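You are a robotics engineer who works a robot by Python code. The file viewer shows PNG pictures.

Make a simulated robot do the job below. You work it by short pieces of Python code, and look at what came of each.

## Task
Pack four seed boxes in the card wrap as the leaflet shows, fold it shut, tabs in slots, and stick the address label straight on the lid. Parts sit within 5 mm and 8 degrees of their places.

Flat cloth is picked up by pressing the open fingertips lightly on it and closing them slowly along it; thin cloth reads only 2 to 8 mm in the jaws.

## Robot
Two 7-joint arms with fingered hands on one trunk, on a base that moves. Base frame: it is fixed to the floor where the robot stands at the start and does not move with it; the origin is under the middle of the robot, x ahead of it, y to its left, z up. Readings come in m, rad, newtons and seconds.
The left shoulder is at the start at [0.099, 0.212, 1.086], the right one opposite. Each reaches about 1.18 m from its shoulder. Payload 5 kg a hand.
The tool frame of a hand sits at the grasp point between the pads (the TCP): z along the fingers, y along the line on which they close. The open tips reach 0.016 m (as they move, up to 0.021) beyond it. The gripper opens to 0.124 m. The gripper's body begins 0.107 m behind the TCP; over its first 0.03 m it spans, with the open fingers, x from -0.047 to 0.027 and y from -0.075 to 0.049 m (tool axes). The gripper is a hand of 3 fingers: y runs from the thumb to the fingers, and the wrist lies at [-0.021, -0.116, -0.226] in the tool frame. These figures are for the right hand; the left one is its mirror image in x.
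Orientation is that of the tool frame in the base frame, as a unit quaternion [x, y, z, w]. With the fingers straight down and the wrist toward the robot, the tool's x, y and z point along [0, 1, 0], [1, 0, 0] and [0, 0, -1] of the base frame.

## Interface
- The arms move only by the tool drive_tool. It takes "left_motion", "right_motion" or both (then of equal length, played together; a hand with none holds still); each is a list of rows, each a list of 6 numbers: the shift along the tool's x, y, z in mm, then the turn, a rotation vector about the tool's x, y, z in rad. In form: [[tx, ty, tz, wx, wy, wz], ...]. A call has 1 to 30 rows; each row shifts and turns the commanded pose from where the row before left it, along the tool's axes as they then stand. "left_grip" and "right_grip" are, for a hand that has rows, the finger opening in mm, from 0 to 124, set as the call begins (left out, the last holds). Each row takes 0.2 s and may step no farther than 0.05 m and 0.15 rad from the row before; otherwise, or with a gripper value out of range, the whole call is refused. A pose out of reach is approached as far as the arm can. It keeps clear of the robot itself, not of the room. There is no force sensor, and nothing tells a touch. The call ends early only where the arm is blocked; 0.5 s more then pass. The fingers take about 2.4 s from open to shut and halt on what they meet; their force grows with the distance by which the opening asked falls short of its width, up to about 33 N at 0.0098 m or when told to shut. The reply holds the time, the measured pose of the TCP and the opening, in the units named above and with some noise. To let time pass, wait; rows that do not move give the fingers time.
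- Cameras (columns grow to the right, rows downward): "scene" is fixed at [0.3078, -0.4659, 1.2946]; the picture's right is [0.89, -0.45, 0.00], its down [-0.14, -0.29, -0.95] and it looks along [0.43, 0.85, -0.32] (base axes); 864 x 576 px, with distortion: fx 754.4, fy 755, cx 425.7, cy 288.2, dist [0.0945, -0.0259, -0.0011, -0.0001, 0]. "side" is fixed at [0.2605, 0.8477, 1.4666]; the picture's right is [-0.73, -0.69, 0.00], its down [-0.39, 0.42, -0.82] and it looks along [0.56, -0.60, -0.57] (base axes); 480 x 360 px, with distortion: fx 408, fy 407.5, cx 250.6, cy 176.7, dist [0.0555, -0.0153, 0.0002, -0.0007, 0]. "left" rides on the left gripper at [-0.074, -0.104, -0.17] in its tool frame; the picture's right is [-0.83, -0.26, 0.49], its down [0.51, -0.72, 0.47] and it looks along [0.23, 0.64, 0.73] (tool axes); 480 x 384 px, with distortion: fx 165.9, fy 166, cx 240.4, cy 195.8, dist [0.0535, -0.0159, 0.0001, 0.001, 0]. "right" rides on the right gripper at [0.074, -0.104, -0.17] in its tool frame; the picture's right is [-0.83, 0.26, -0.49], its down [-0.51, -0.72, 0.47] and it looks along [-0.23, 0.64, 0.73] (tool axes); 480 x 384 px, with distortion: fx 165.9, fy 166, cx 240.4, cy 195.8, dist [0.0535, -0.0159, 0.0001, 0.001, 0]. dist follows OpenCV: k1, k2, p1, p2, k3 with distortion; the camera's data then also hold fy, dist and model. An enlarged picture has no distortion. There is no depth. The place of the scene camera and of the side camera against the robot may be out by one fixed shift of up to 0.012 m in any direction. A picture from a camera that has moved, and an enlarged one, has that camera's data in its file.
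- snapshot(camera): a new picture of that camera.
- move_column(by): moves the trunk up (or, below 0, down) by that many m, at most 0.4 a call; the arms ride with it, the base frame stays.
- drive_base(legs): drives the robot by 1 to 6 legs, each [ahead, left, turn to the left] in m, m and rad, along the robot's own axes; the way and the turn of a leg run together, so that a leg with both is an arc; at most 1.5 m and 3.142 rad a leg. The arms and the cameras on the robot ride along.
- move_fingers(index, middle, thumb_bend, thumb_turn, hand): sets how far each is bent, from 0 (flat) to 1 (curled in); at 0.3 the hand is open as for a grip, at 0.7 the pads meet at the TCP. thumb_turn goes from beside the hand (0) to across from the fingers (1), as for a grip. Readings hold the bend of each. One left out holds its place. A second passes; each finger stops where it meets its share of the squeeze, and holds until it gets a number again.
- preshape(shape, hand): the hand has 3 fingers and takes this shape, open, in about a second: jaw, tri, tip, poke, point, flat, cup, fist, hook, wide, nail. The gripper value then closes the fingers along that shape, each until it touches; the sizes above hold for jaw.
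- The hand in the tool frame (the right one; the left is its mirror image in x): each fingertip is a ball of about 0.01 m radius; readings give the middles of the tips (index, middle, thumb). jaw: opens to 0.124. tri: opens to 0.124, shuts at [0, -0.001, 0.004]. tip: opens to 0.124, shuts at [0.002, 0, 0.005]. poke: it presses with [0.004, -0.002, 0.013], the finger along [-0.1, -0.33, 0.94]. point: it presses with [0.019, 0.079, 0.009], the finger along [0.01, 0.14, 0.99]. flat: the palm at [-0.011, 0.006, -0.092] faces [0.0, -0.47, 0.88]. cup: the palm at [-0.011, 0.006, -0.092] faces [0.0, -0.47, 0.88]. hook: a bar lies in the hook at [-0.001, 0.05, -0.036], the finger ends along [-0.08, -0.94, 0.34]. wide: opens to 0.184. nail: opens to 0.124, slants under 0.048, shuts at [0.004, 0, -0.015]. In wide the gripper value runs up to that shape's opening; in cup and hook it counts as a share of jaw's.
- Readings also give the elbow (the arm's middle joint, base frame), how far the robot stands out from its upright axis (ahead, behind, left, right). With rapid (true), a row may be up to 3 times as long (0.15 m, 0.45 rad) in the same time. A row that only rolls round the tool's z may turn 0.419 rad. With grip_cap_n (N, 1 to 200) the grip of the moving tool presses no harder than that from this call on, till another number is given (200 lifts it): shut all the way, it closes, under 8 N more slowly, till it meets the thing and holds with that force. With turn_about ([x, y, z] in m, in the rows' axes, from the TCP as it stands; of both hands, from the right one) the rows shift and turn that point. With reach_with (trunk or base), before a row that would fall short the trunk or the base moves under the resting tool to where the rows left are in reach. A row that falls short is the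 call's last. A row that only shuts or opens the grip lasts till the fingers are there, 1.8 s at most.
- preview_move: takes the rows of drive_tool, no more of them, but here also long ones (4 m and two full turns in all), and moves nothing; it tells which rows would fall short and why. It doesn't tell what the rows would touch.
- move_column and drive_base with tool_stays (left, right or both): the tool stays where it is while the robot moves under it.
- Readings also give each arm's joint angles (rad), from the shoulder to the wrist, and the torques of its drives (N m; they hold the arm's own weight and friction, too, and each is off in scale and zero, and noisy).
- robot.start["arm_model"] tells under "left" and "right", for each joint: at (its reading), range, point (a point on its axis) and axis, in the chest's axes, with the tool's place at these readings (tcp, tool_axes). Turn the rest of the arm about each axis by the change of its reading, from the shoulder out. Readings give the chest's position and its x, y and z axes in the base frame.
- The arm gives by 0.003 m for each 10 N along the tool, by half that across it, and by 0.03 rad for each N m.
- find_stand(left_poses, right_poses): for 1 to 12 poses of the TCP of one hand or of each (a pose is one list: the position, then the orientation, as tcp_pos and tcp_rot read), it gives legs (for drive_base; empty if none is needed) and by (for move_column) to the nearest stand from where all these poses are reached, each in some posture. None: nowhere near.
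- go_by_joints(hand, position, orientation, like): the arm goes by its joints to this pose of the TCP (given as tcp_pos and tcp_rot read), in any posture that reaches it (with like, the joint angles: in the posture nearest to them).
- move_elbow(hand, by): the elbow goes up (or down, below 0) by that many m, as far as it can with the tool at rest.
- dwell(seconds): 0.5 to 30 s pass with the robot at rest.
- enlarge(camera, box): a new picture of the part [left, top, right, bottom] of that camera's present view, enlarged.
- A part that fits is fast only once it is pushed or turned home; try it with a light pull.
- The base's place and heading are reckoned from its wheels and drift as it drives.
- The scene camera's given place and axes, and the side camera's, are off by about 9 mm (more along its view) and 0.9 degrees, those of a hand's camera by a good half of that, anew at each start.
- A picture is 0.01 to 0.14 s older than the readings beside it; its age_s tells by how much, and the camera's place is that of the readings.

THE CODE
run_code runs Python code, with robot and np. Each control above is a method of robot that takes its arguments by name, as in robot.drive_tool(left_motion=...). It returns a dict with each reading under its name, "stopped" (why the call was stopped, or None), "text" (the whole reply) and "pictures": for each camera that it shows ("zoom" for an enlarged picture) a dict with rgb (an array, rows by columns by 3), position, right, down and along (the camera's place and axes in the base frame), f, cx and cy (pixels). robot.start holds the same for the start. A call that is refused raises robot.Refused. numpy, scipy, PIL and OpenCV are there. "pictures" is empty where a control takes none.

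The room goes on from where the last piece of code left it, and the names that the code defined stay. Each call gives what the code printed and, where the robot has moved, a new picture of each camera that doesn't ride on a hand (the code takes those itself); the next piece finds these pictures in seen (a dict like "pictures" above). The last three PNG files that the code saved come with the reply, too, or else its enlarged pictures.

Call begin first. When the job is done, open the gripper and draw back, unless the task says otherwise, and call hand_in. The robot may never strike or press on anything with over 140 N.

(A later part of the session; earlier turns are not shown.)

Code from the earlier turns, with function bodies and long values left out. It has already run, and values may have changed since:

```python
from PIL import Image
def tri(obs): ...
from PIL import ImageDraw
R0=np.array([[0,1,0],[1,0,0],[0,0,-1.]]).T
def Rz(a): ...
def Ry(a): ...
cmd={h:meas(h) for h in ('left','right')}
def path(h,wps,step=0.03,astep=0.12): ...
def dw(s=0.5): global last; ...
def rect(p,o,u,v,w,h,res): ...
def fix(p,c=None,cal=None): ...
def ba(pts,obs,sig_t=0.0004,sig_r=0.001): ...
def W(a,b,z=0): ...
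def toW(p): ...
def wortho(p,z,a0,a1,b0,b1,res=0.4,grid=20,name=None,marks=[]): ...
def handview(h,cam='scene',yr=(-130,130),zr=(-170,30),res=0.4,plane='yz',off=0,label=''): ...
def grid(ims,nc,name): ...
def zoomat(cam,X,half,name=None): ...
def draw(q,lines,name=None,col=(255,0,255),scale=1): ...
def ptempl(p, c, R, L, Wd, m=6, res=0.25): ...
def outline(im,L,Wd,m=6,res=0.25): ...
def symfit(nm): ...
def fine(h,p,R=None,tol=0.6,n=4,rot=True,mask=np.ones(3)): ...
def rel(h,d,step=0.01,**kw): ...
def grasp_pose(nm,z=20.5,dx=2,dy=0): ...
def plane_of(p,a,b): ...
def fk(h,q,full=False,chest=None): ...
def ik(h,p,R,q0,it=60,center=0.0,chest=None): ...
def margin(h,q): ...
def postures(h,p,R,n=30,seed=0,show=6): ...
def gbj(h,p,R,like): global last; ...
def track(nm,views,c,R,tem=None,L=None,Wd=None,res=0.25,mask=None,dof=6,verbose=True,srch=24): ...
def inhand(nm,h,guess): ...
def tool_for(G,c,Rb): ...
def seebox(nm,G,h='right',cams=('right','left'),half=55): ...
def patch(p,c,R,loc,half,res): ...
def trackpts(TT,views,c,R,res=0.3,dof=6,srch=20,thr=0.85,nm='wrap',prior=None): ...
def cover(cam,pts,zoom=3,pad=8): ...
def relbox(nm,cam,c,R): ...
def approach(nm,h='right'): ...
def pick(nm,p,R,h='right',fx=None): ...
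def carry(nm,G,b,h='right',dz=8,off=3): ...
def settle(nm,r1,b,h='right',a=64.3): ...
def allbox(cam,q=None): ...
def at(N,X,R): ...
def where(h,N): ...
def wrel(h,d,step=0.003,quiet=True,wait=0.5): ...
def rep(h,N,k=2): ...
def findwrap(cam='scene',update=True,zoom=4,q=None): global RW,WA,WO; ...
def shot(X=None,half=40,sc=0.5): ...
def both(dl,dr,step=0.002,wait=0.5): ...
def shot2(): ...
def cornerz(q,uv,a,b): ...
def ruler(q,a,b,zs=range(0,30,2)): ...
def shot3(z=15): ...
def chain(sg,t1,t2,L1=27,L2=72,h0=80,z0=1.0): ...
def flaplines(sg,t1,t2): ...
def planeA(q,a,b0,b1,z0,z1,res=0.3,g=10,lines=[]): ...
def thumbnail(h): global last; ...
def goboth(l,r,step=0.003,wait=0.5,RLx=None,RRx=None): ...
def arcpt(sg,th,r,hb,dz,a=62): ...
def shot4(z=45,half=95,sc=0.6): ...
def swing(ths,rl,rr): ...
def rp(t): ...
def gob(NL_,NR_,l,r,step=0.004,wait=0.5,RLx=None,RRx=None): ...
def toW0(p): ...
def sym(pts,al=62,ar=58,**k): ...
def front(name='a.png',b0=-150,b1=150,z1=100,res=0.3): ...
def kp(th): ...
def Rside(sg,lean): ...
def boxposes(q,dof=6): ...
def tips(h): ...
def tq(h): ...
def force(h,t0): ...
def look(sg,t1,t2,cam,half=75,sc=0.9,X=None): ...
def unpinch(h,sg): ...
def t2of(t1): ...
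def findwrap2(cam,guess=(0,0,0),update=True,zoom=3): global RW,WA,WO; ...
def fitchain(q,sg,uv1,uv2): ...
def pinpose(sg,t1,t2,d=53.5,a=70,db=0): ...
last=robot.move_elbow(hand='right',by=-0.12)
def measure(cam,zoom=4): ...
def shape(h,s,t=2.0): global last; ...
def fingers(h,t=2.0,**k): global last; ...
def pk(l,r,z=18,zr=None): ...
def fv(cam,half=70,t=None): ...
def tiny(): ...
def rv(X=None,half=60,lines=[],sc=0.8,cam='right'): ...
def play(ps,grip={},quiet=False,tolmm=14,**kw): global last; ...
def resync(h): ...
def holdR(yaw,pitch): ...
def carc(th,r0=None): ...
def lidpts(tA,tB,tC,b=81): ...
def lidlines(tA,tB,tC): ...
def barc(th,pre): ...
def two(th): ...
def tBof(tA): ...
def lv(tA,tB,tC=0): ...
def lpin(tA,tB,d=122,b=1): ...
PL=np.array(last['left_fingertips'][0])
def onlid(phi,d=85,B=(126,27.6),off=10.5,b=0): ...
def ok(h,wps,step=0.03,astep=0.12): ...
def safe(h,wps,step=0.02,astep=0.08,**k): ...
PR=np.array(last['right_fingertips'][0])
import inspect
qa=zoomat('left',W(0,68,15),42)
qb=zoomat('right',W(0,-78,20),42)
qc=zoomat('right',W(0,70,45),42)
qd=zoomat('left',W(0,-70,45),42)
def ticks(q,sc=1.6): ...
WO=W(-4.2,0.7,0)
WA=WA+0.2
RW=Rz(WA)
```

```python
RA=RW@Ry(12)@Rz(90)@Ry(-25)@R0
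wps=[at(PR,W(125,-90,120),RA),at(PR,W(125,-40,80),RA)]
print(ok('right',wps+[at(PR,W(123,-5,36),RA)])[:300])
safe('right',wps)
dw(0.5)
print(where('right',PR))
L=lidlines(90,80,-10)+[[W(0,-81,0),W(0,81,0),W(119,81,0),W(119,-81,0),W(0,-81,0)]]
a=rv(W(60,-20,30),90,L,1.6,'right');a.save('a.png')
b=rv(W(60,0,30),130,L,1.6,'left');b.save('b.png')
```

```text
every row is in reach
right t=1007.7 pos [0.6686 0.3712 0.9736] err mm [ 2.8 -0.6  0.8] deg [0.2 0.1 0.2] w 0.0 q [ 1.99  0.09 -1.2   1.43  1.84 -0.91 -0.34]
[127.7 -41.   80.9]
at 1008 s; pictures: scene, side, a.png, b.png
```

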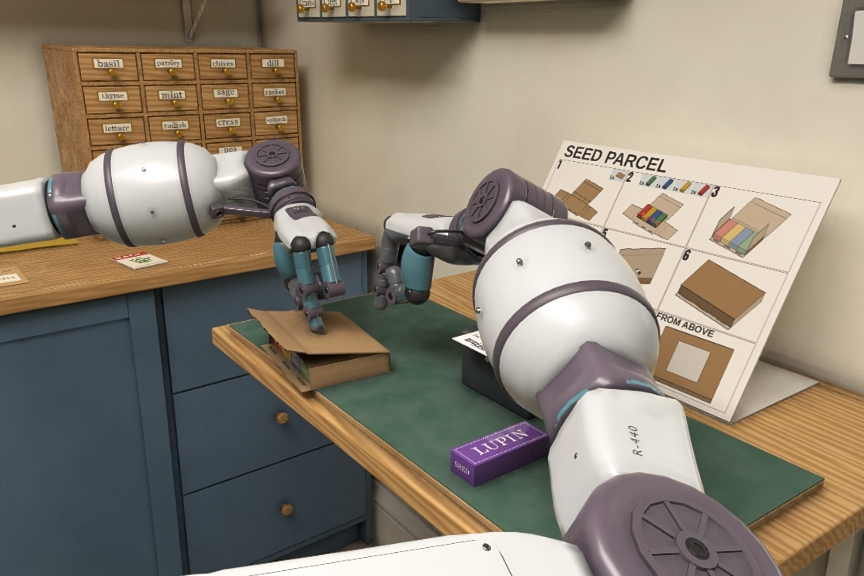

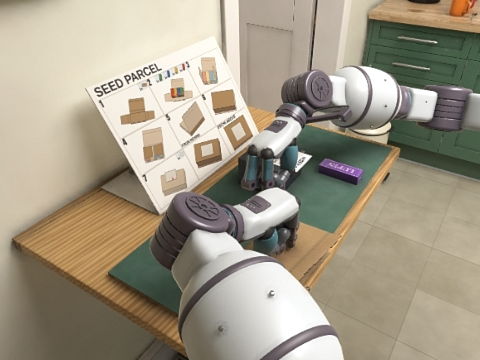

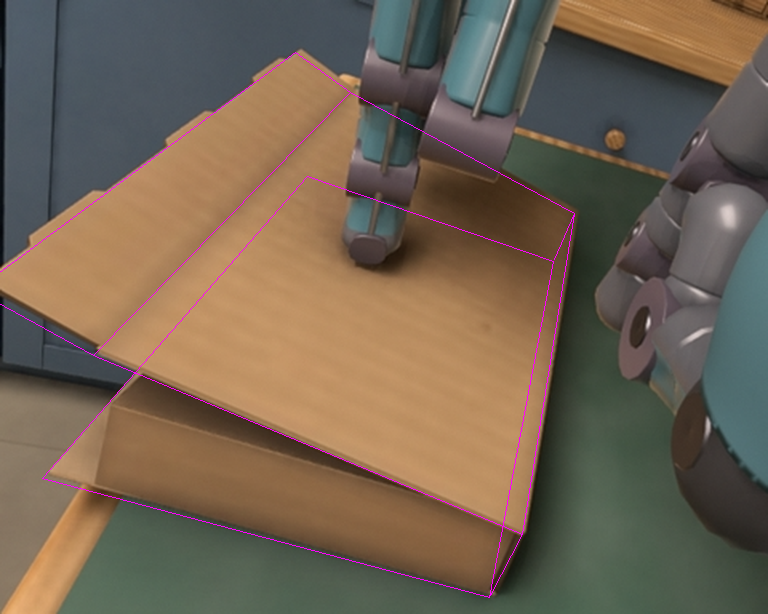

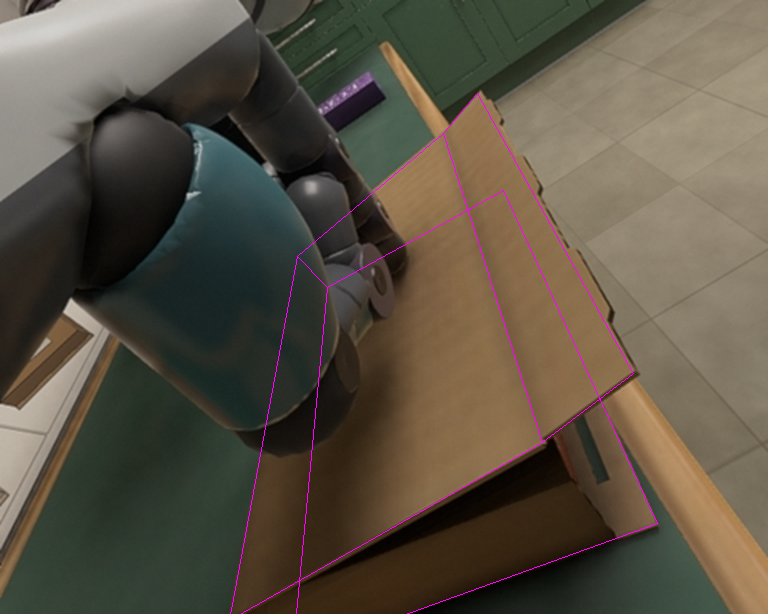

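```python
print(tips('left'),PL,PR)
PL=np.array(last['left_fingertips'][0]);print(where('left',PL))
print([k for k in last.keys()])
_,_,ps,ax=fk('right',last['right_joint angles'],True);print([toW(p).round(0).tolist() for p in ps])
safe('right',[at(PR,W(121,-4,60),RA)]);dw(0.5);print(where('right',PR))
safe('right',[at(PR,W(121,-4,45),RA)],step=0.005);dw(0.5);print(where('right',PR))
_,_,ps,ax=fk('right',last['right_joint angles'],True);print([toW(p).round(0).tolist() for p in ps])
a=rv(W(60,-20,30),110,[],1.6,'right');a.save('a.png')
draw(zoomat('scene',W(60,0,40),110),[]).save('b.png')
```

```text
[[-3.9, 4.0, 5.2], [13.5, -4.1, -57.1], [-7.8, -4.1, -49.8]] [-0.0064 -0.0057 -0.0002] [0.0041 0.0016 0.0035]
[ 48.  -10.3  53.2]
['stopped', 'text', 'time', 'left_tcp_pos', 'left_tcp_rot', 'left_gripper_width', 'left_shape', 'left_bend', 'left_fingertips', 'left_joint angles', 'left_joint torques', 'left_elbow', 'right_tcp_pos', 'right_tcp_rot', 'right_gripper_width', 'right_shape', 'right_bend', 'right_fingertips', 'right_joint angles', 'right_joint torques', 'right_elbow', 'trunk travel left (down, up)', 'robot x, y, heading', 'stands out', 'chest position', 'chest axes', 'pictures']
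[[-463.0, -513.0, 193.0], [-467.0, -596.0, 193.0], [-328.0, -616.0, 163.0], [3.0, -629.0, 104.0], [84.0, -512.0, 138.0], [185.0, -245.0, 229.0], [179.0, -196.0, 204.0]]
right t=1009.5 pos [0.6592 0.4091 0.9547] err mm [-0.7  1.6  1.9] deg [0.1 0.1 0.1] w 0.0 q [ 1.97  0.02 -1.22  1.38  1.8  -0.88 -0.34]
[120.5  -2.8  62.1]
right t=1011.0 pos [0.6599 0.4093 0.9385] err mm [0.  1.8 0.7] deg [ 0.2  0.1 -0. ] w 0.0 q [ 1.95  0.02 -1.23  1.38  1.8  -0.87 -0.36]
[121.   -2.3  45.8]
[[-463.0, -511.0, 195.0], [-468.0, -595.0, 195.0], [-329.0, -605.0, 160.0], [-0.0, -597.0, 89.0], [80.0, -478.0, 115.0], [180.0, -206.0, 194.0], [174.0, -157.0, 169.0]]
at 1012 s; pictures: scene, side, a.png, b.png
```

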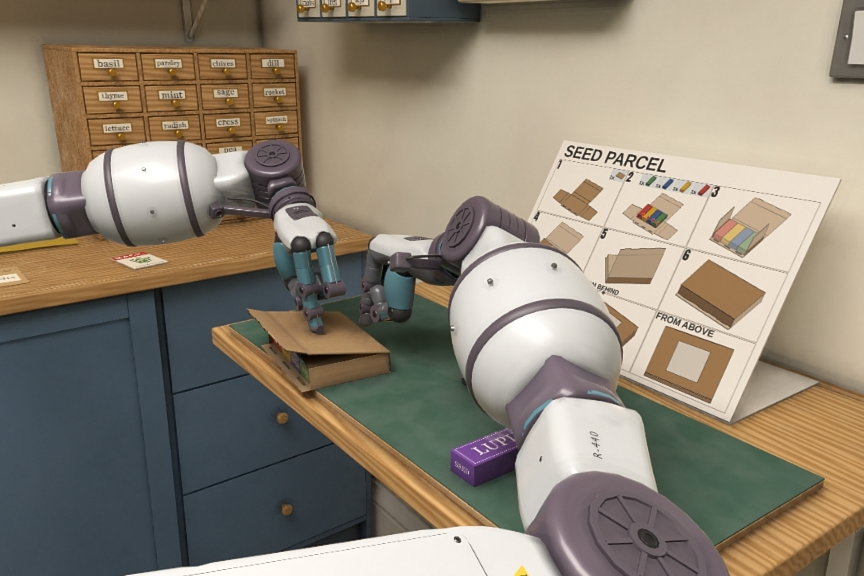

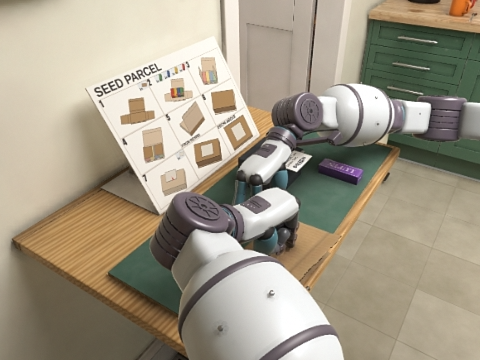

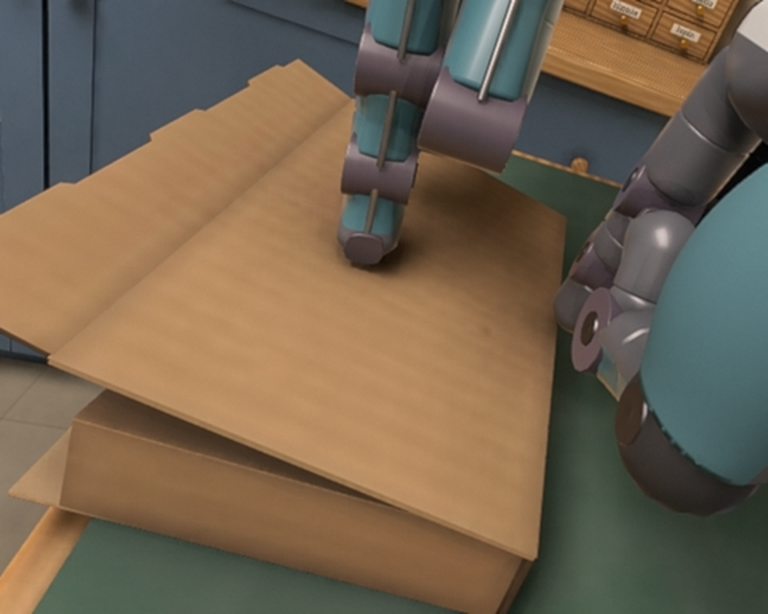

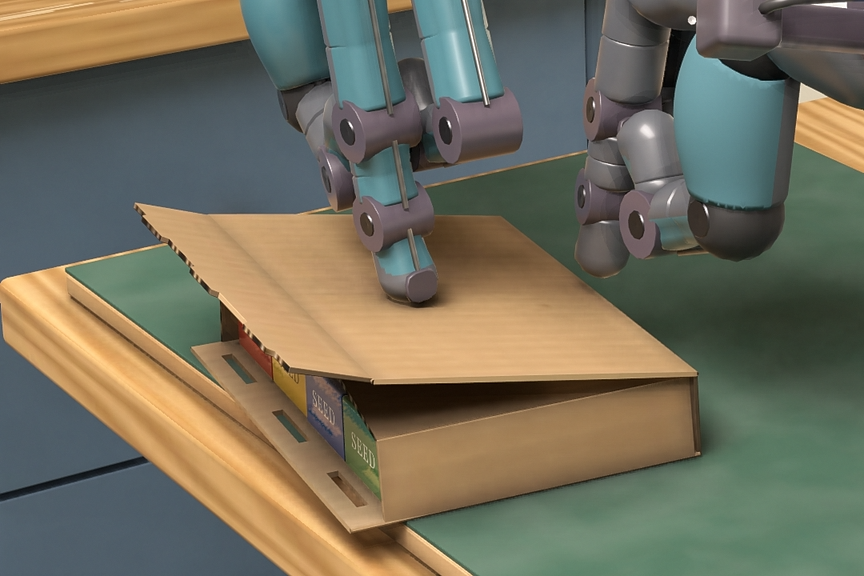

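```python
wrel('right',[0.0005,-0.002,-0.002])
t0r=tq('right').copy();ts=[]
for i in range(4): dw(0.5);ts.append(tq('right'))
t0r=np.mean(ts,0)
print(where('right',PR),force('right',t0r))
for i in range(9):
    wrel('right',[0,0,-0.0013])
    f=force('right',t0r);print(where('right',PR),f,tips('right')[0])
    if abs(f[2])>9: break
draw(zoomat('scene',W(60,0,40),110),[]).save('b.png')
```

```text
[120.9  -2.2  45.8] [-0.1  0.1  0.3]
[121.   -2.3  45.8] [-0.1 -0.4  0.4] [4.1, 1.6, 3.5]
[120.9  -2.2  45.8] [-0.2 -0.5  0.4] [4.1, 1.6, 3.5]
[120.9  -2.3  45.8] [0.3 0.1 0.2] [4.1, 1.6, 3.5]
[120.9  -2.3  45.8] [ 0.1 -0.7  0.5] [4.1, 1.6, 3.5]
[120.9  -2.2  45.8] [-0.4 -0.4  0.8] [4.1, 1.6, 3.5]
[120.9  -2.3  45.8] [-0.3 -0.9  0.3] [4.1, 1.6, 3.5]
[120.9  -2.2  45.8] [ 0.3 -0.1  0.1] [4.1, 1.6, 3.5]
[121.   -2.3  45.8] [-0.7 -0.6  0.3] [4.1, 1.6, 3.5]
[120.9  -2.2  45.8] [-0.2 -0.4 -0.5] [4.1, 1.6, 3.5]
at 1023 s; pictures: scene, side, b.png
```

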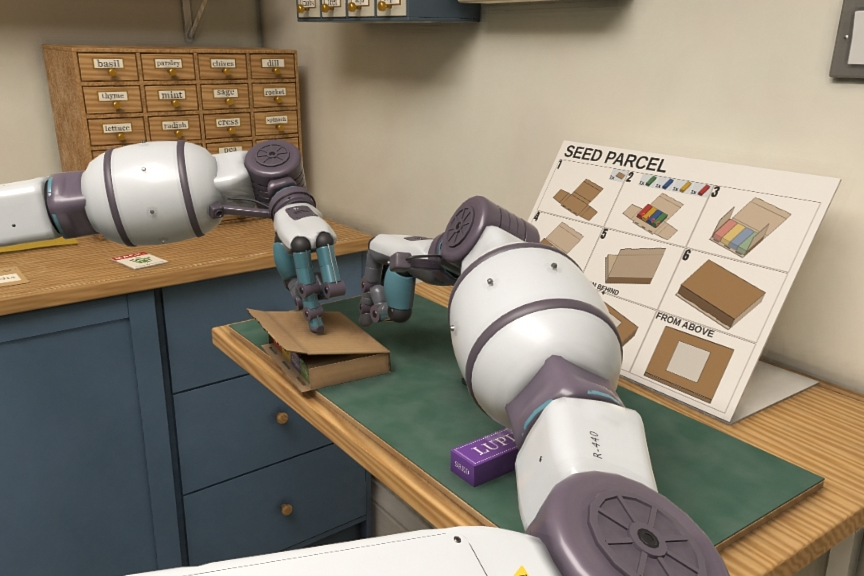

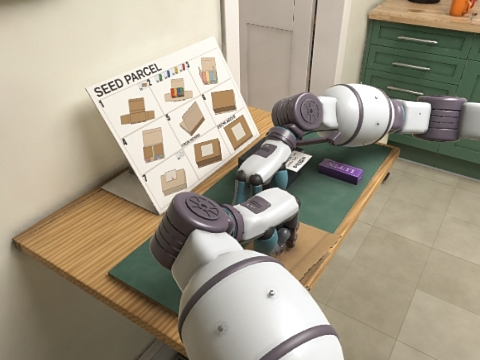

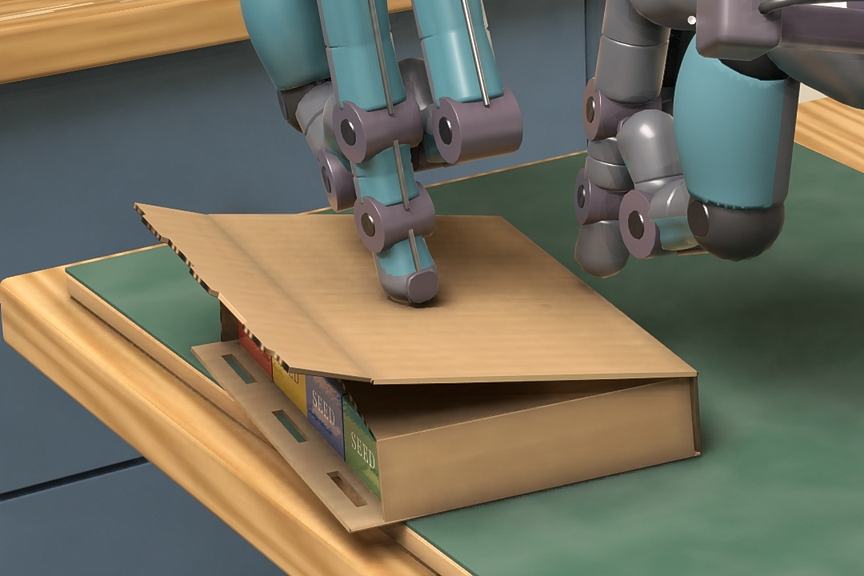

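```python
wrel('right',[0.5,-2,-2.5])
ts=[]
for i in range(3): dw(0.5);ts.append(tq('right'))
t0r=np.mean(ts,0)
print(where('right',PR),force('right',t0r))
for i in range(8):
    wrel('right',[0,0,-1.3])
    f=force('right',t0r);print(where('right',PR),f,tips('right')[0])
    if abs(f[2])>9: break
draw(zoomat('scene',W(60,0,40),110),[]).save('b.png')
```

```text
[121.5  -6.2  43.3] [-0.3  0.2 -0.1]
[121.5  -6.4  41.9] [-0.5 -0.6  0.1] [4.1, 1.6, 3.5]
[121.1  -6.7  41.1] [-0.1 -0.9  0.3] [4.1, 1.6, 3.5]
[122.5  -5.8  39.3] [ 0.5 -0.5  2. ] [3.4, 0.5, 3.6]
[122.5  -6.1  39.1] [ 0.7 -0.9  4.6] [3.4, 0.5, 3.6]
[122.1  -4.9  38.4] [ 1.2 -0.   2.8] [5.0, 0.4, 4.1]
[121.8  -6.9  37.7] [-0.2 -1.   5.7] [3.8, 1.7, 3.9]
[121.6  -7.3  37.6] [ 1.3 -2.3  8.4] [3.5, 2.3, 4.1]
[121.7  -7.1  37.4] [ 1.1 -3.6  9.9] [4.0, 2.5, 5.0]
at 1036 s; pictures: scene, side, b.png
```

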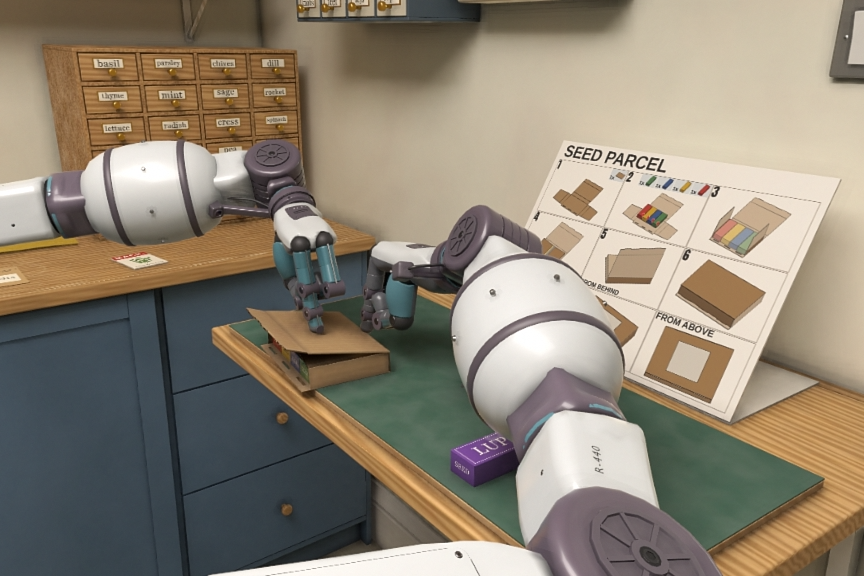

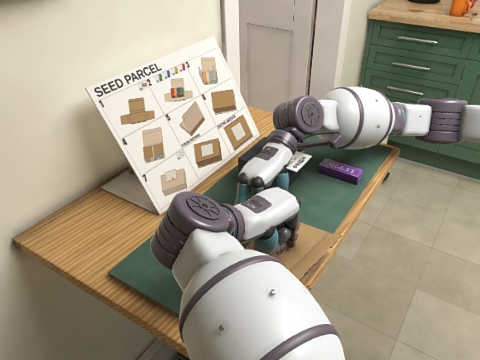

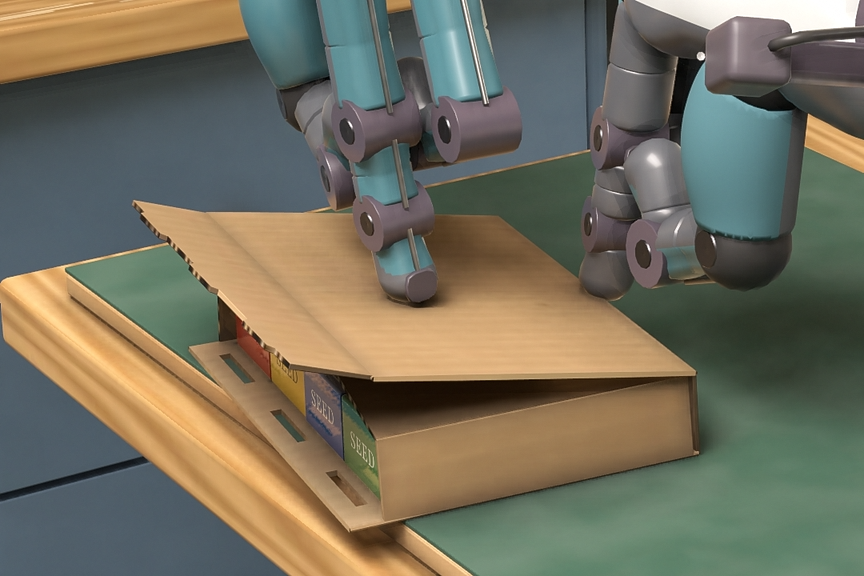

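```python
PL=np.array([-0.0039,0.004,0.0052])
def RLl(lean): return RW@Ry(-lean)@Rz(-90)@Ry(-25)@R0
def ballw(th,r,C=(8,29),off=10.3):
    t=np.radians(th);return (C[0]-r*np.cos(t)-off*np.sin(t),C[1]-r*np.sin(t)+off*np.cos(t))
full=[at(PL,W(20,-7,55),RLl(0)),at(PL,W(-10,-6,53),RLl(0)),at(PL,W(-14,-6,36),RLl(5)),at(PL,W(-11,-6,20),RLl(15)),at(PL,W(0,-6,16),RLl(15))]
print(ok('left',full)[:200])
safe('left',full[:1],step=0.004);dw(0.5)
print(where('left',PL),tips('left')[0],force('right',t0r))
a=draw(zoomat('scene',W(50,0,40),100),[],scale=0.8)
safe('left',full[1:2],step=0.004);dw(0.5)
print(where('left',PL),tips('left')[0],force('right',t0r))
b=draw(zoomat('scene',W(50,0,40),100),[],scale=0.8)
grid([a,b],2,'a.png')
```

```text
every row is in reach
left t=1039.3 pos [0.5562 0.4092 0.9481] err mm [-1.9  1.3 -1.1] deg [-0.3  0.1 -0. ] w 0.0 q [ 1.24  1.58 -0.58  1.84  2.64 -1.31 -1.39]
[20.  -5.1 54.1] [-4.0, 3.6, 4.9] [ 0.4 -2.2  9.2]
left t=1041.8 pos [0.5262 0.4091 0.948 ] err mm [-1.9  1.8  0.8] deg [-0.3  0.1 -0. ] w 0.0 q [ 1.22  1.69 -0.63  1.9   2.73 -1.26 -1.49]
[-11.6  -4.   53.8] [-4.0, 3.1, 4.5] [ 1.2 -0.9  9. ]
at 1042 s; pictures: scene, side, a.png
```

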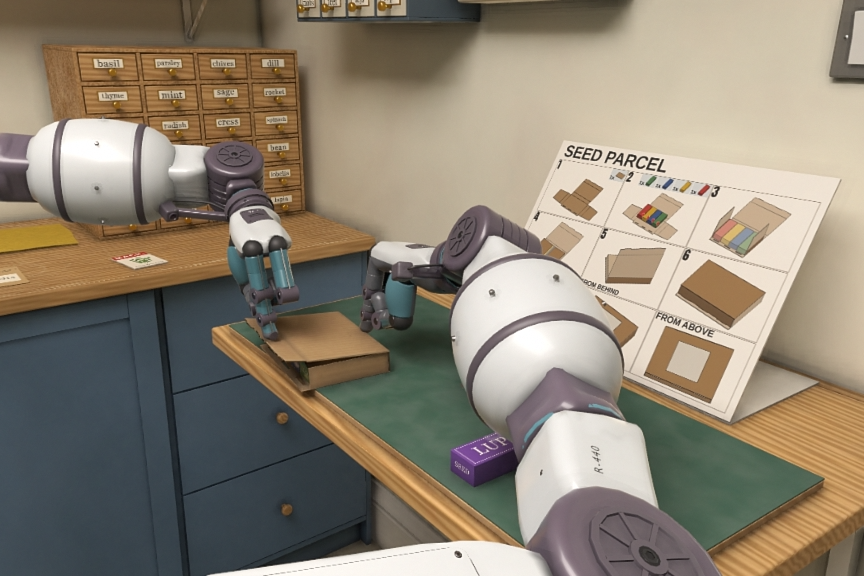

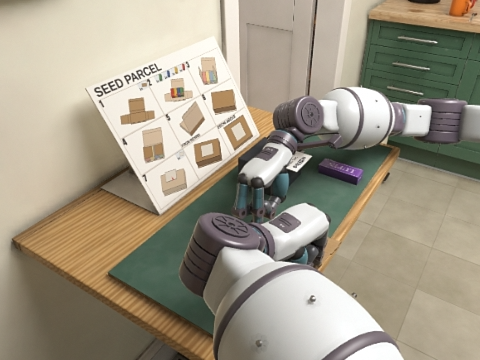

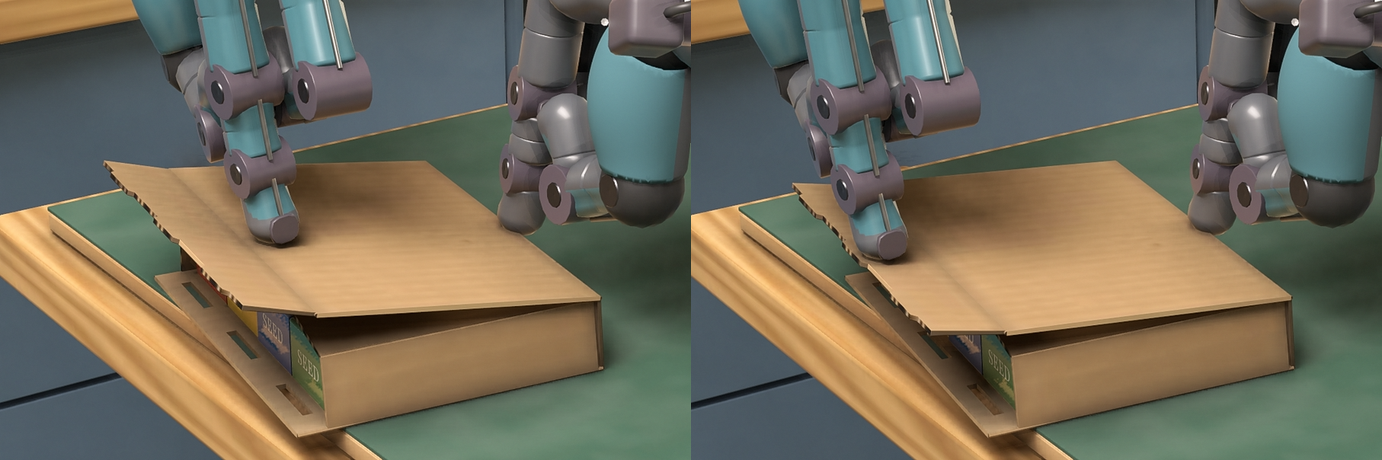

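```python
t0l=tq('left').copy()
ims=[]
for (a_,z_,ln) in [(-12,39.5,0),(-14.3,31.5,3),(-12.5,24.5,8)]:
    safe('left',[at(PL,W(a_,-7,z_),RLl(ln))],step=0.003,astep=0.03,quiet=True);dw(0.5)
    print(where('left',PL),tips('left')[0],force('left',t0l),force('right',t0r))
    ims.append(draw(zoomat('scene',W(50,0,30),100),[],scale=0.8))
ims.append(rv(W(5,50,20),60,[],1.2,'left'))
grid(ims,2,'a.png')
```

```text
[-12.3  -5.5  39.3] [-4.0, 3.1, 4.5] [1.3 0.6 1.9] [ 1.  -1.1  8.7]
[-15.5  -3.9  33.1] [-3.7, 4.1, 4.3] [ 1.1 -0.6  4.9] [ 1.1 -0.9  8.3]
[-15.4  -4.7  27.7] [-3.7, 4.1, 4.3] [-2.5  0.9  9.5] [ 0.3 -2.6  8.8]
at 1048 s; pictures: scene, side, a.png
```

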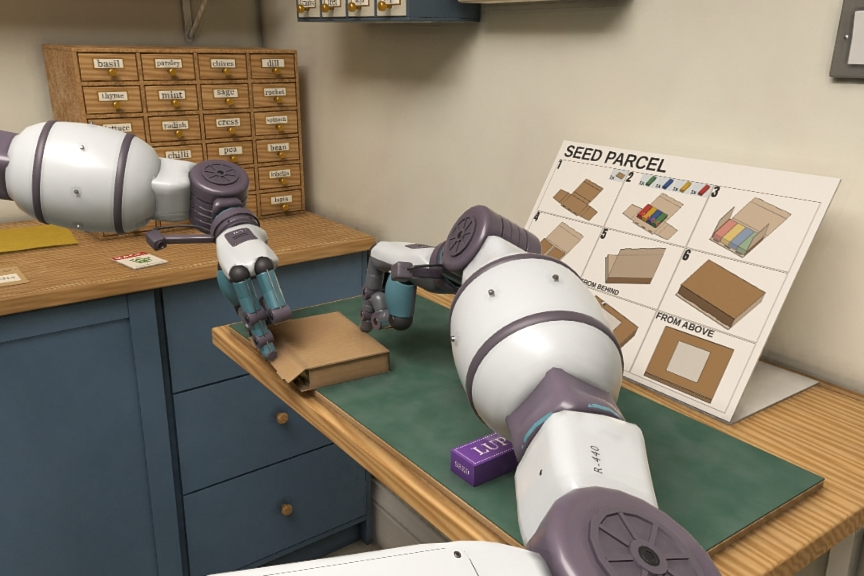

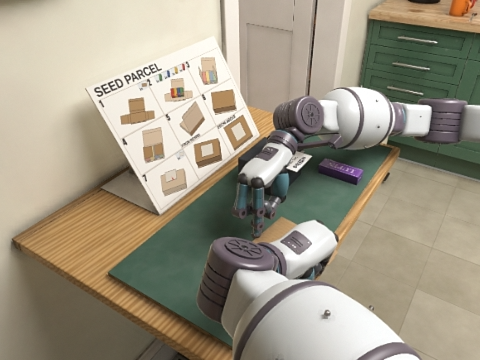

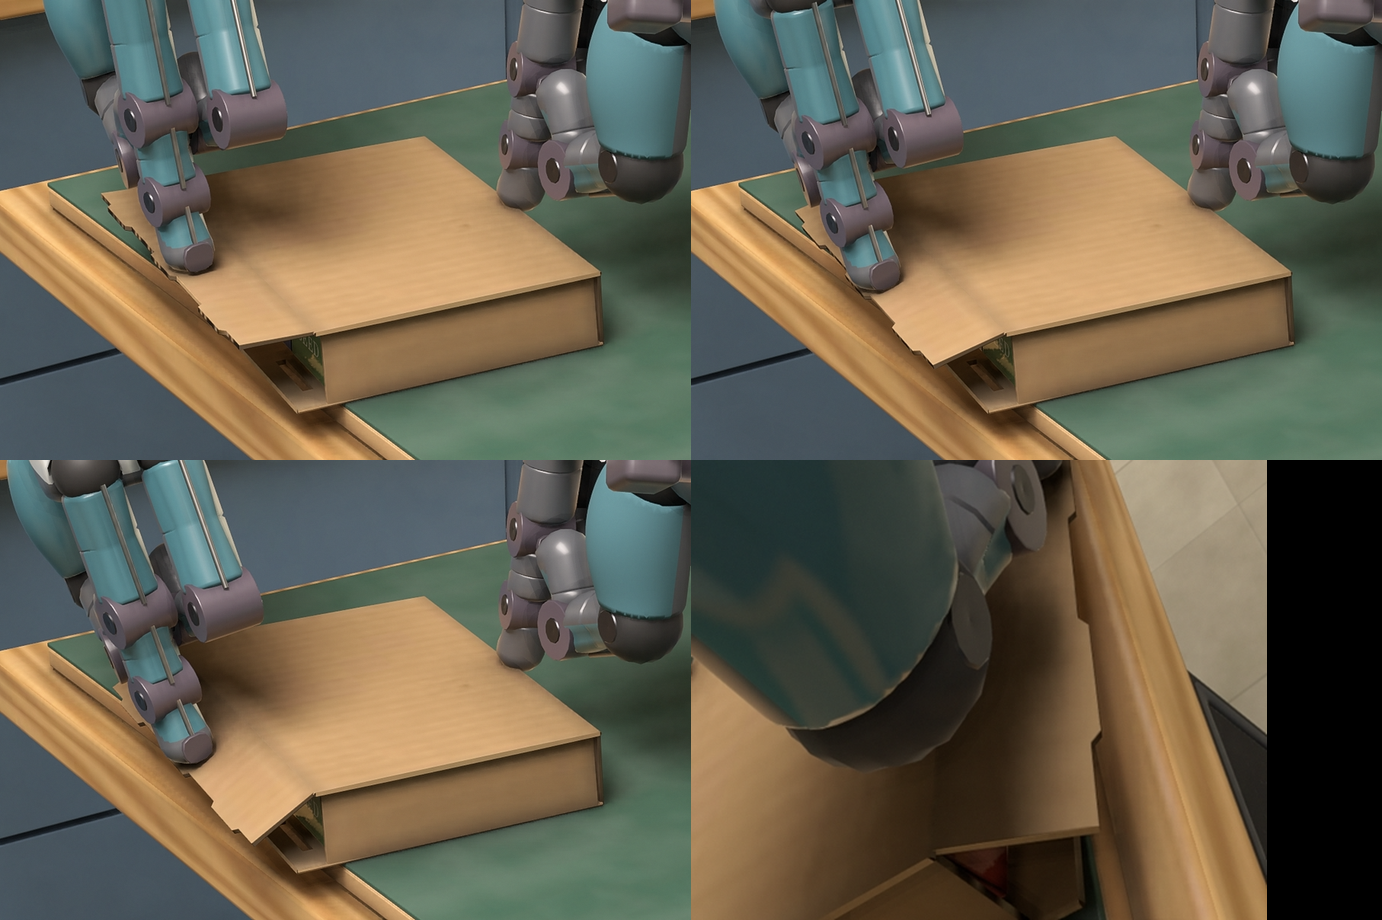

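```python
def ballm(h):
    return where(h,np.array(last[h+'_fingertips'][0]))
def cmdN(h,N): return toW(cmd[h][0]+cmd[h][1]@N)
def rep(): print('L',ballm('left'),'cmd',cmdN('left',PL).round(1),'F',force('left',t0l),'| R',ballm('right'),'cmd',cmdN('right',PR).round(1),'F',force('right',t0r),tips('right')[0])
rep()
for i in range(4):
    wrel('right',[-0.2,0.4,-1.2]);rep()
    if force('right',t0r)[2]>15: break
ims=[]
def both(l,ln,dr=(0,0,0),step=0.002):
    rp=(cmd['right'][0]+RW@np.array(dr,float)/1000,cmd['right'][1])
    play({'left':path('left',[at(PL,W(l[0],-7,l[1]),RLl(ln))],step,0.03),'right':path('right',[rp],step/2,0.03)},quiet=True);dw(0.5);rep()
both((-11.5,19.5),12,(-0.5,0,0));ims.append(draw(zoomat('scene',W(50,0,30),100),[],scale=0.8))
grid(ims,1,'a.png')
```

```text
L [-15.3  -4.4  28.6] cmd [-12.5  -7.   24.5] F [-2.5  0.9  9.5] | R [119.5  -4.2  37.8] cmd [121.5  -6.   32.1] F [ 0.3 -2.6  8.8] [5.3, 4.2, 4.9]
L [-15.2  -4.5  28.5] cmd [-12.5  -7.   24.5] F [-1.  -0.1  8.7] | R [122.3  -2.8  36.9] cmd [121.3  -5.6  30.9] F [ 2.1 -0.2 10.9] [3.1, 5.1, 5.6]
L [-15.2  -4.2  28.4] cmd [-12.5  -7.   24.5] F [-0.8  1.1  8. ] | R [122.1  -1.5  38.8] cmd [121.1  -5.2  29.7] F [ 3.8 -2.4 15. ] [4.8, 5.7, 5.2]
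L [-15.2  -4.6  28.2] cmd [-12.5  -7.   24.5] F [-0.8 -0.   7.6] | R [121.4  -2.1  38.1] cmd [120.9  -4.8  28.5] F [ 3.7 -1.9 15.8] [4.2, 3.5, 4.3]
L [-13.2  -2.8  21.1] cmd [-11.5  -7.   19.5] F [-2.8 -0.1  7.1] | R [122.7  -3.7  35.2] cmd [120.4  -4.8  28.5] F [ 5.2 -0.5 17.1] [3.1, 1.3, 4.7]
at 1053 s; pictures: scene, side, a.png
```

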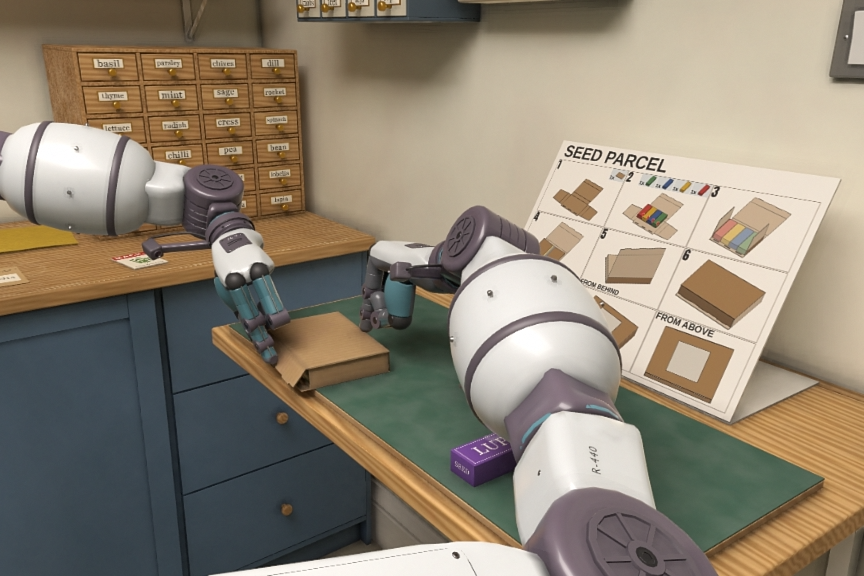

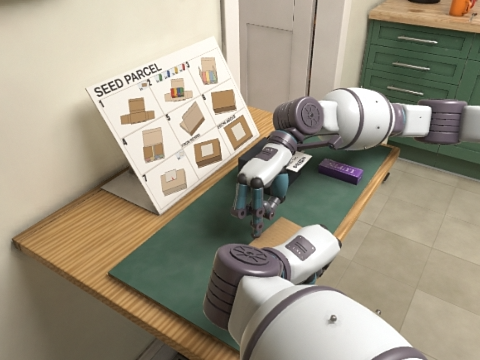

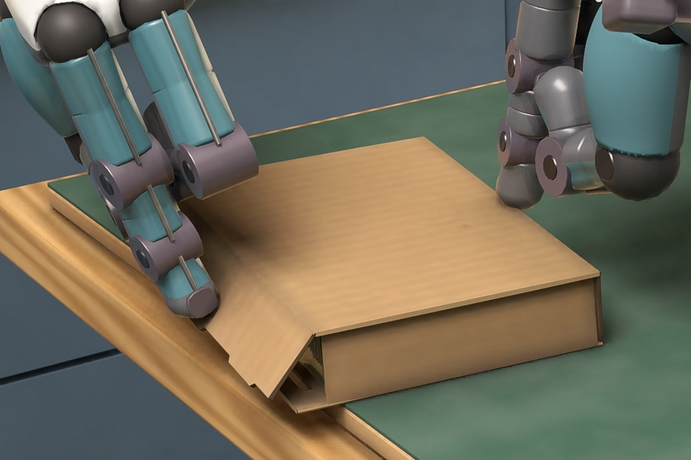

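```python
def prof(cam,b=-81,half=None,name=None,a0=-30,a1=40,z0=-8,z1=48,res=0.1):
    half=half or {'scene':45,'right':42,'left':42,'side':40}[cam]
    q=zoomat(cam,W(5,b,18),half)
    im=rect(q,W(a0,b,z1),RW[:,0],np.array([0,0,-1.]),(a1-a0)/1000,(z1-z0)/1000,res/1000)
    I=Image.fromarray(im);d=ImageDraw.Draw(I)
    for x in range(-30,a1,5):
        c=(x-a0)/res
        if x%10==0:d.text((c-6,0),'%d'%x,fill=(255,255,0))
        for z in range(-5,z1,5):
            r=(z1-z)/res;d.line([(c-2,r),(c+2,r)],fill=(0,255,255));d.line([(c,r-2),(c,r+2)],fill=(0,255,255))
    for z in range(0,z1,10): d.text((0,(z1-z)/res-5),'%d'%z,fill=(255,255,0))
    return I
grid([prof('scene'),prof('right')],2,'a.png')
```

```text
at 1053 s; pictures: a.png
```

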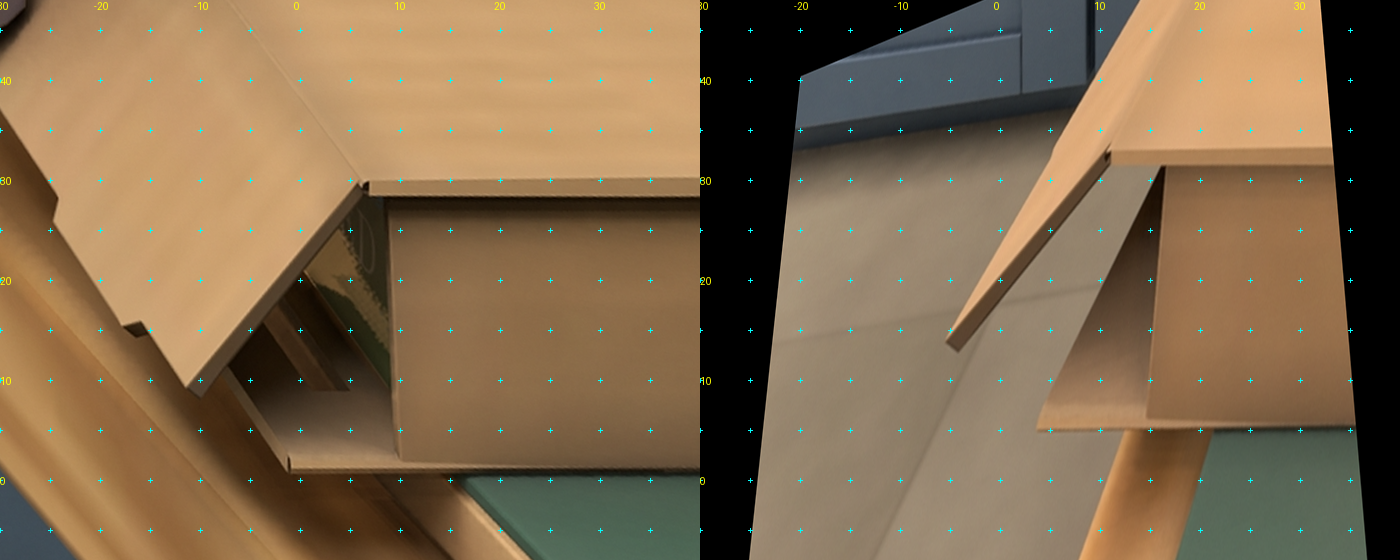

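```python
ims=[]
both((-8.3,18.6),15,(-0.5,0,0));ims.append(prof('scene'))
both((-5.8,20),18,(-0.5,0,0));ims.append(prof('scene'))
grid(ims,2,'a.png')
```

```text
L [-11.   -4.8  17.8] cmd [-8.3 -7.  18.6] F [-5.8  0.8  5.7] | R [122.   -4.2  37.2] cmd [119.9  -4.8  28.5] F [ 5.5  0.4 17. ] [3.1, 1.3, 4.7]
L [-9.1 -5.9 19.3] cmd [-5.8 -7.  20. ] F [-7.5  1.1  5.8] | R [120.7  -4.5  38.4] cmd [119.4  -4.8  28.5] F [ 6.4  0.3 19.6] [4.3, 1.5, 3.6]
at 1056 s; pictures: scene, side, a.png
```

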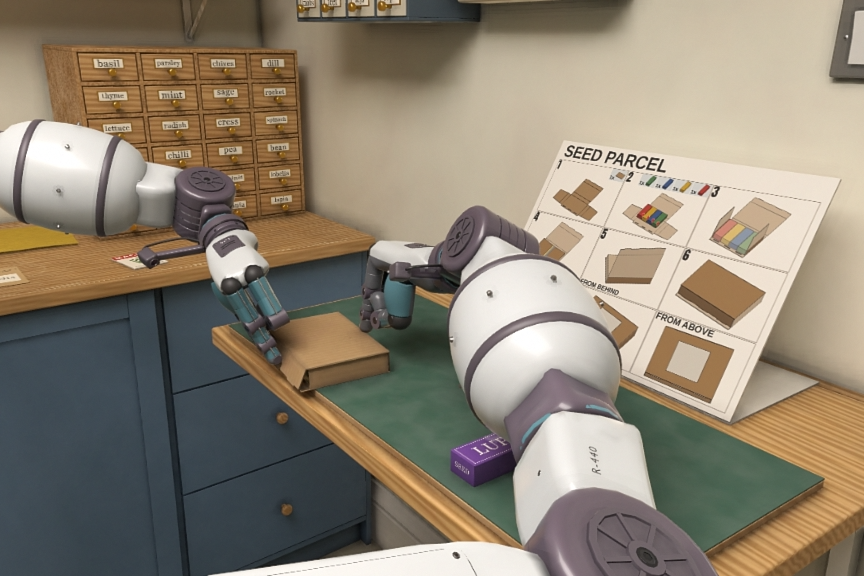

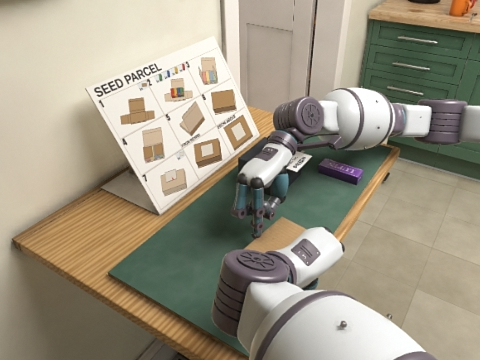

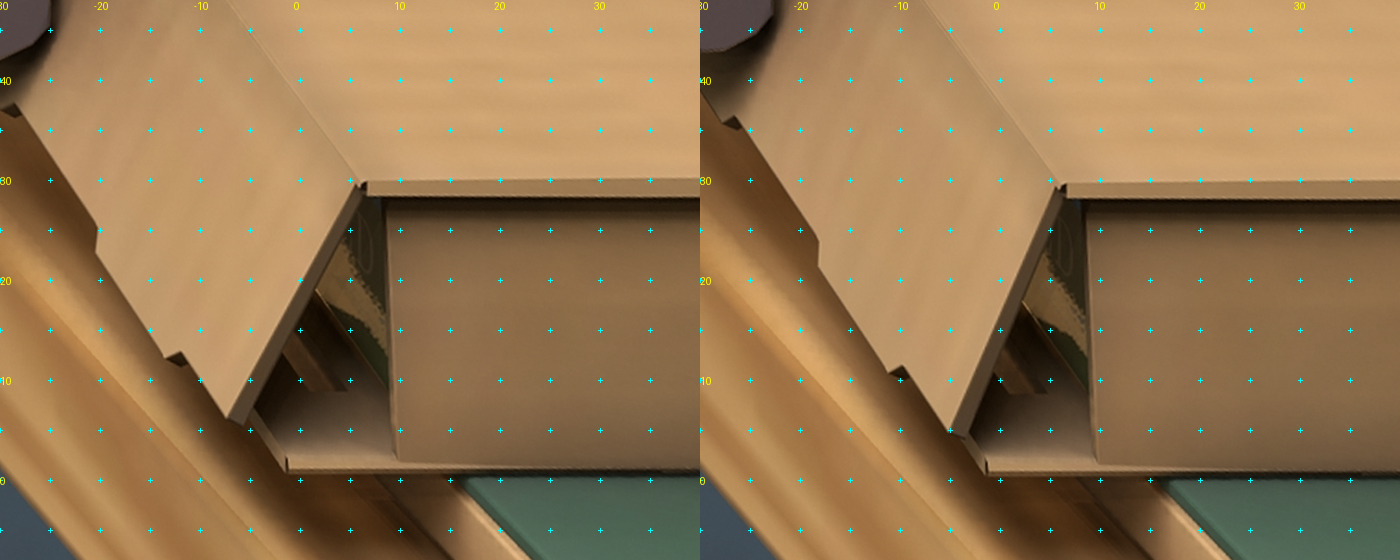

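```python
ims=[]
both((-4.8,23),18,(0,0,0));ims.append(prof('scene'))
both((-4.0,25),18,(0,0,0));ims.append(prof('scene'))
grid(ims,2,'a.png')
```

```text
L [-7.9 -4.5 23.5] cmd [-4.8 -7.  23. ] F [-7.4 -0.1  5. ] | R [120.6  -3.5  39.7] cmd [119.4  -4.8  28.5] F [ 7.2  1.9 20.9] [4.6, 0.9, 3.9]
L [-7.  -4.9 23.5] cmd [-4. -7. 25.] F [-7.1 -0.2  4.8] | R [119.4  -4.9  36.7] cmd [119.4  -4.8  28.5] F [ 6.3 -0.2 16.9] [5.1, 0.0, 4.0]
at 1059 s; pictures: scene, side, a.png
```

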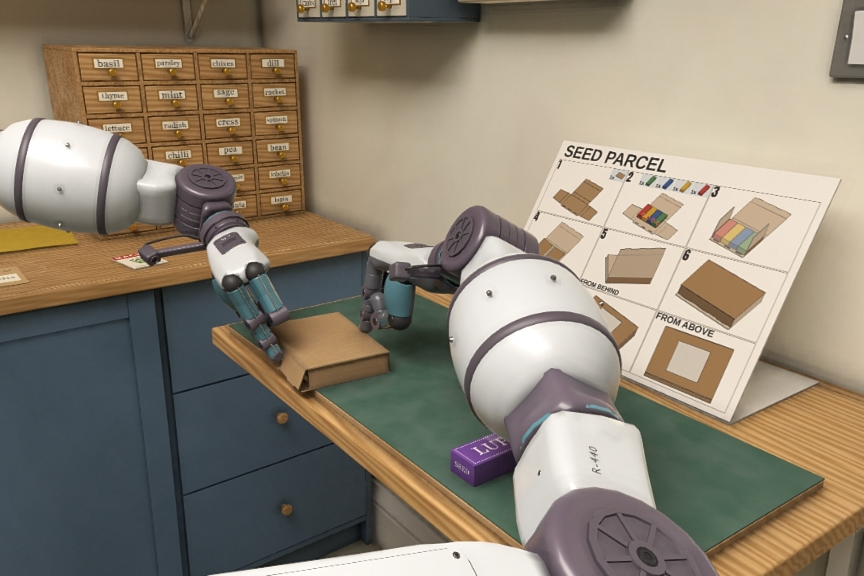

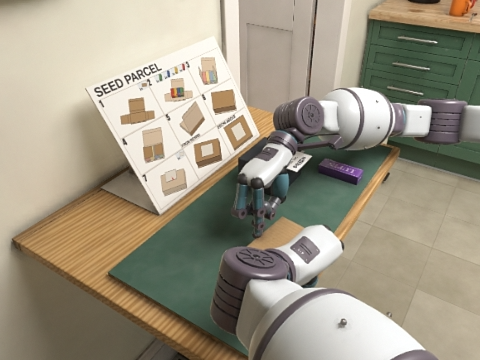

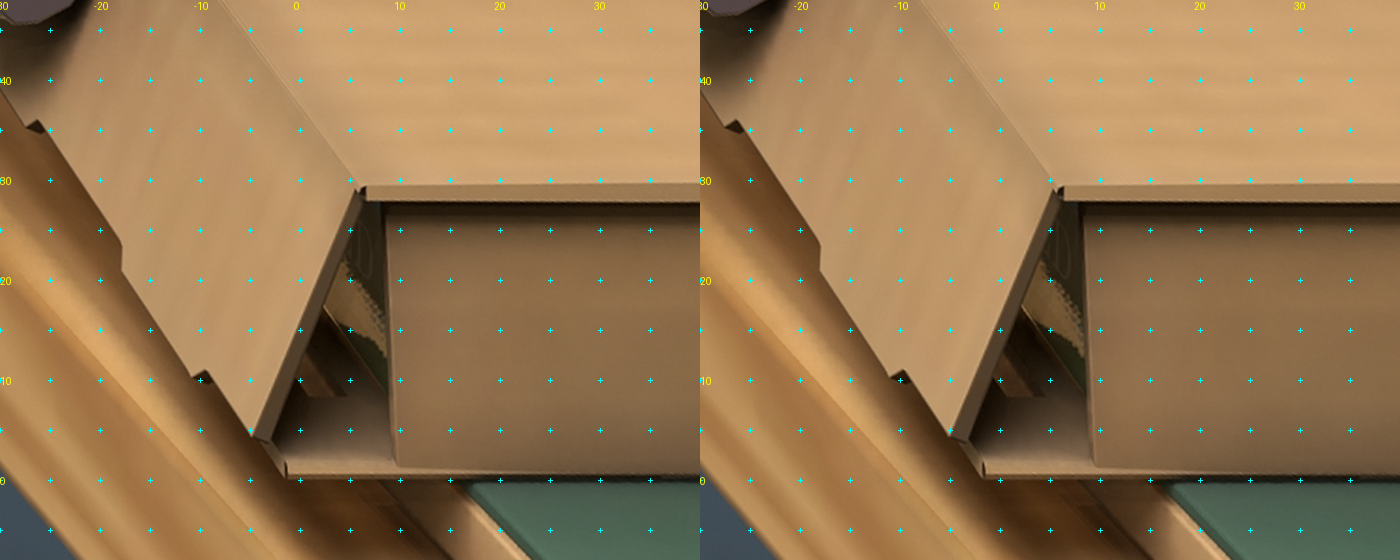

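```python
a=draw(zoomat('scene',W(-3,-5,25),40),[],scale=1)
b=rv(W(0,0,25),42,[],1.5,'right')
grid([a,b],2,'a.png')
for yaw in (-100,-110,-120,-130):
    R=RW@Rz(yaw)@Ry(-20)@R0
    print(yaw,ok('left',[at(PL,W(-6,-7,21),R)])[:150])
print([ (j['range']) for j in robot.start['arm_model']['left']['joints']] if 'joints' in robot.start['arm_model']['left'] else robot.start['arm_model']['left'])
print(last['left_joint angles'])
```

```text
-100 every row is in reach
-110 every row is in reach
-120 every row is in reach
-130 every row is in reach
{'at': [0.75189, 1.55614, 0.63582, 2.22093, 1.62804, -1.66679, 0.64455], 'range': [[-1.15192, 2.96706], [-0.40143, 2.56563], [-2.56563, 2.56563], [0.03491, 2.51327], [-2.86234, 2.86234], [-2.00713, 2.00713], [-3.00197, 3.00197]], 'point': [[0.02, 0.1279, 0.0], [0.02, 0.2117, 0.0], [0.0214, 0.3552, -0.0015], [0.0313, 0.6904, 0.0302], [0.0552, 0.6346, 0.1627], [0.0969, 0.455, 0.3997], [0.1495, 0.455, 0.3838]], 'axis': [[0.0, -1.0, 0.0], [0.7304, 0.0, 0.6831], [-0.0101, -0.9999, 0.0108], [0.9832, -0.0119, -0.182], [-0.1388, 0.5982, -0.7892], [-0.1743, -0.7993, -0.5752], [-0.9571, 0.0001, 0.2898]], 'slides': [False, False, False, False, False, False, False], 'tcp': [0.3234, 0.4336, 0.286], 'tool_axes': [[0.0002, 1.0, 0.0001], [0.8075, -0.0002, 0.5899], [0.5899, 0.0, -0.8075]]}
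[1.272, 1.803, -0.822, 1.998, 2.838, -1.051, -1.927]
at 1059 s; pictures: scene, side, a.png
```

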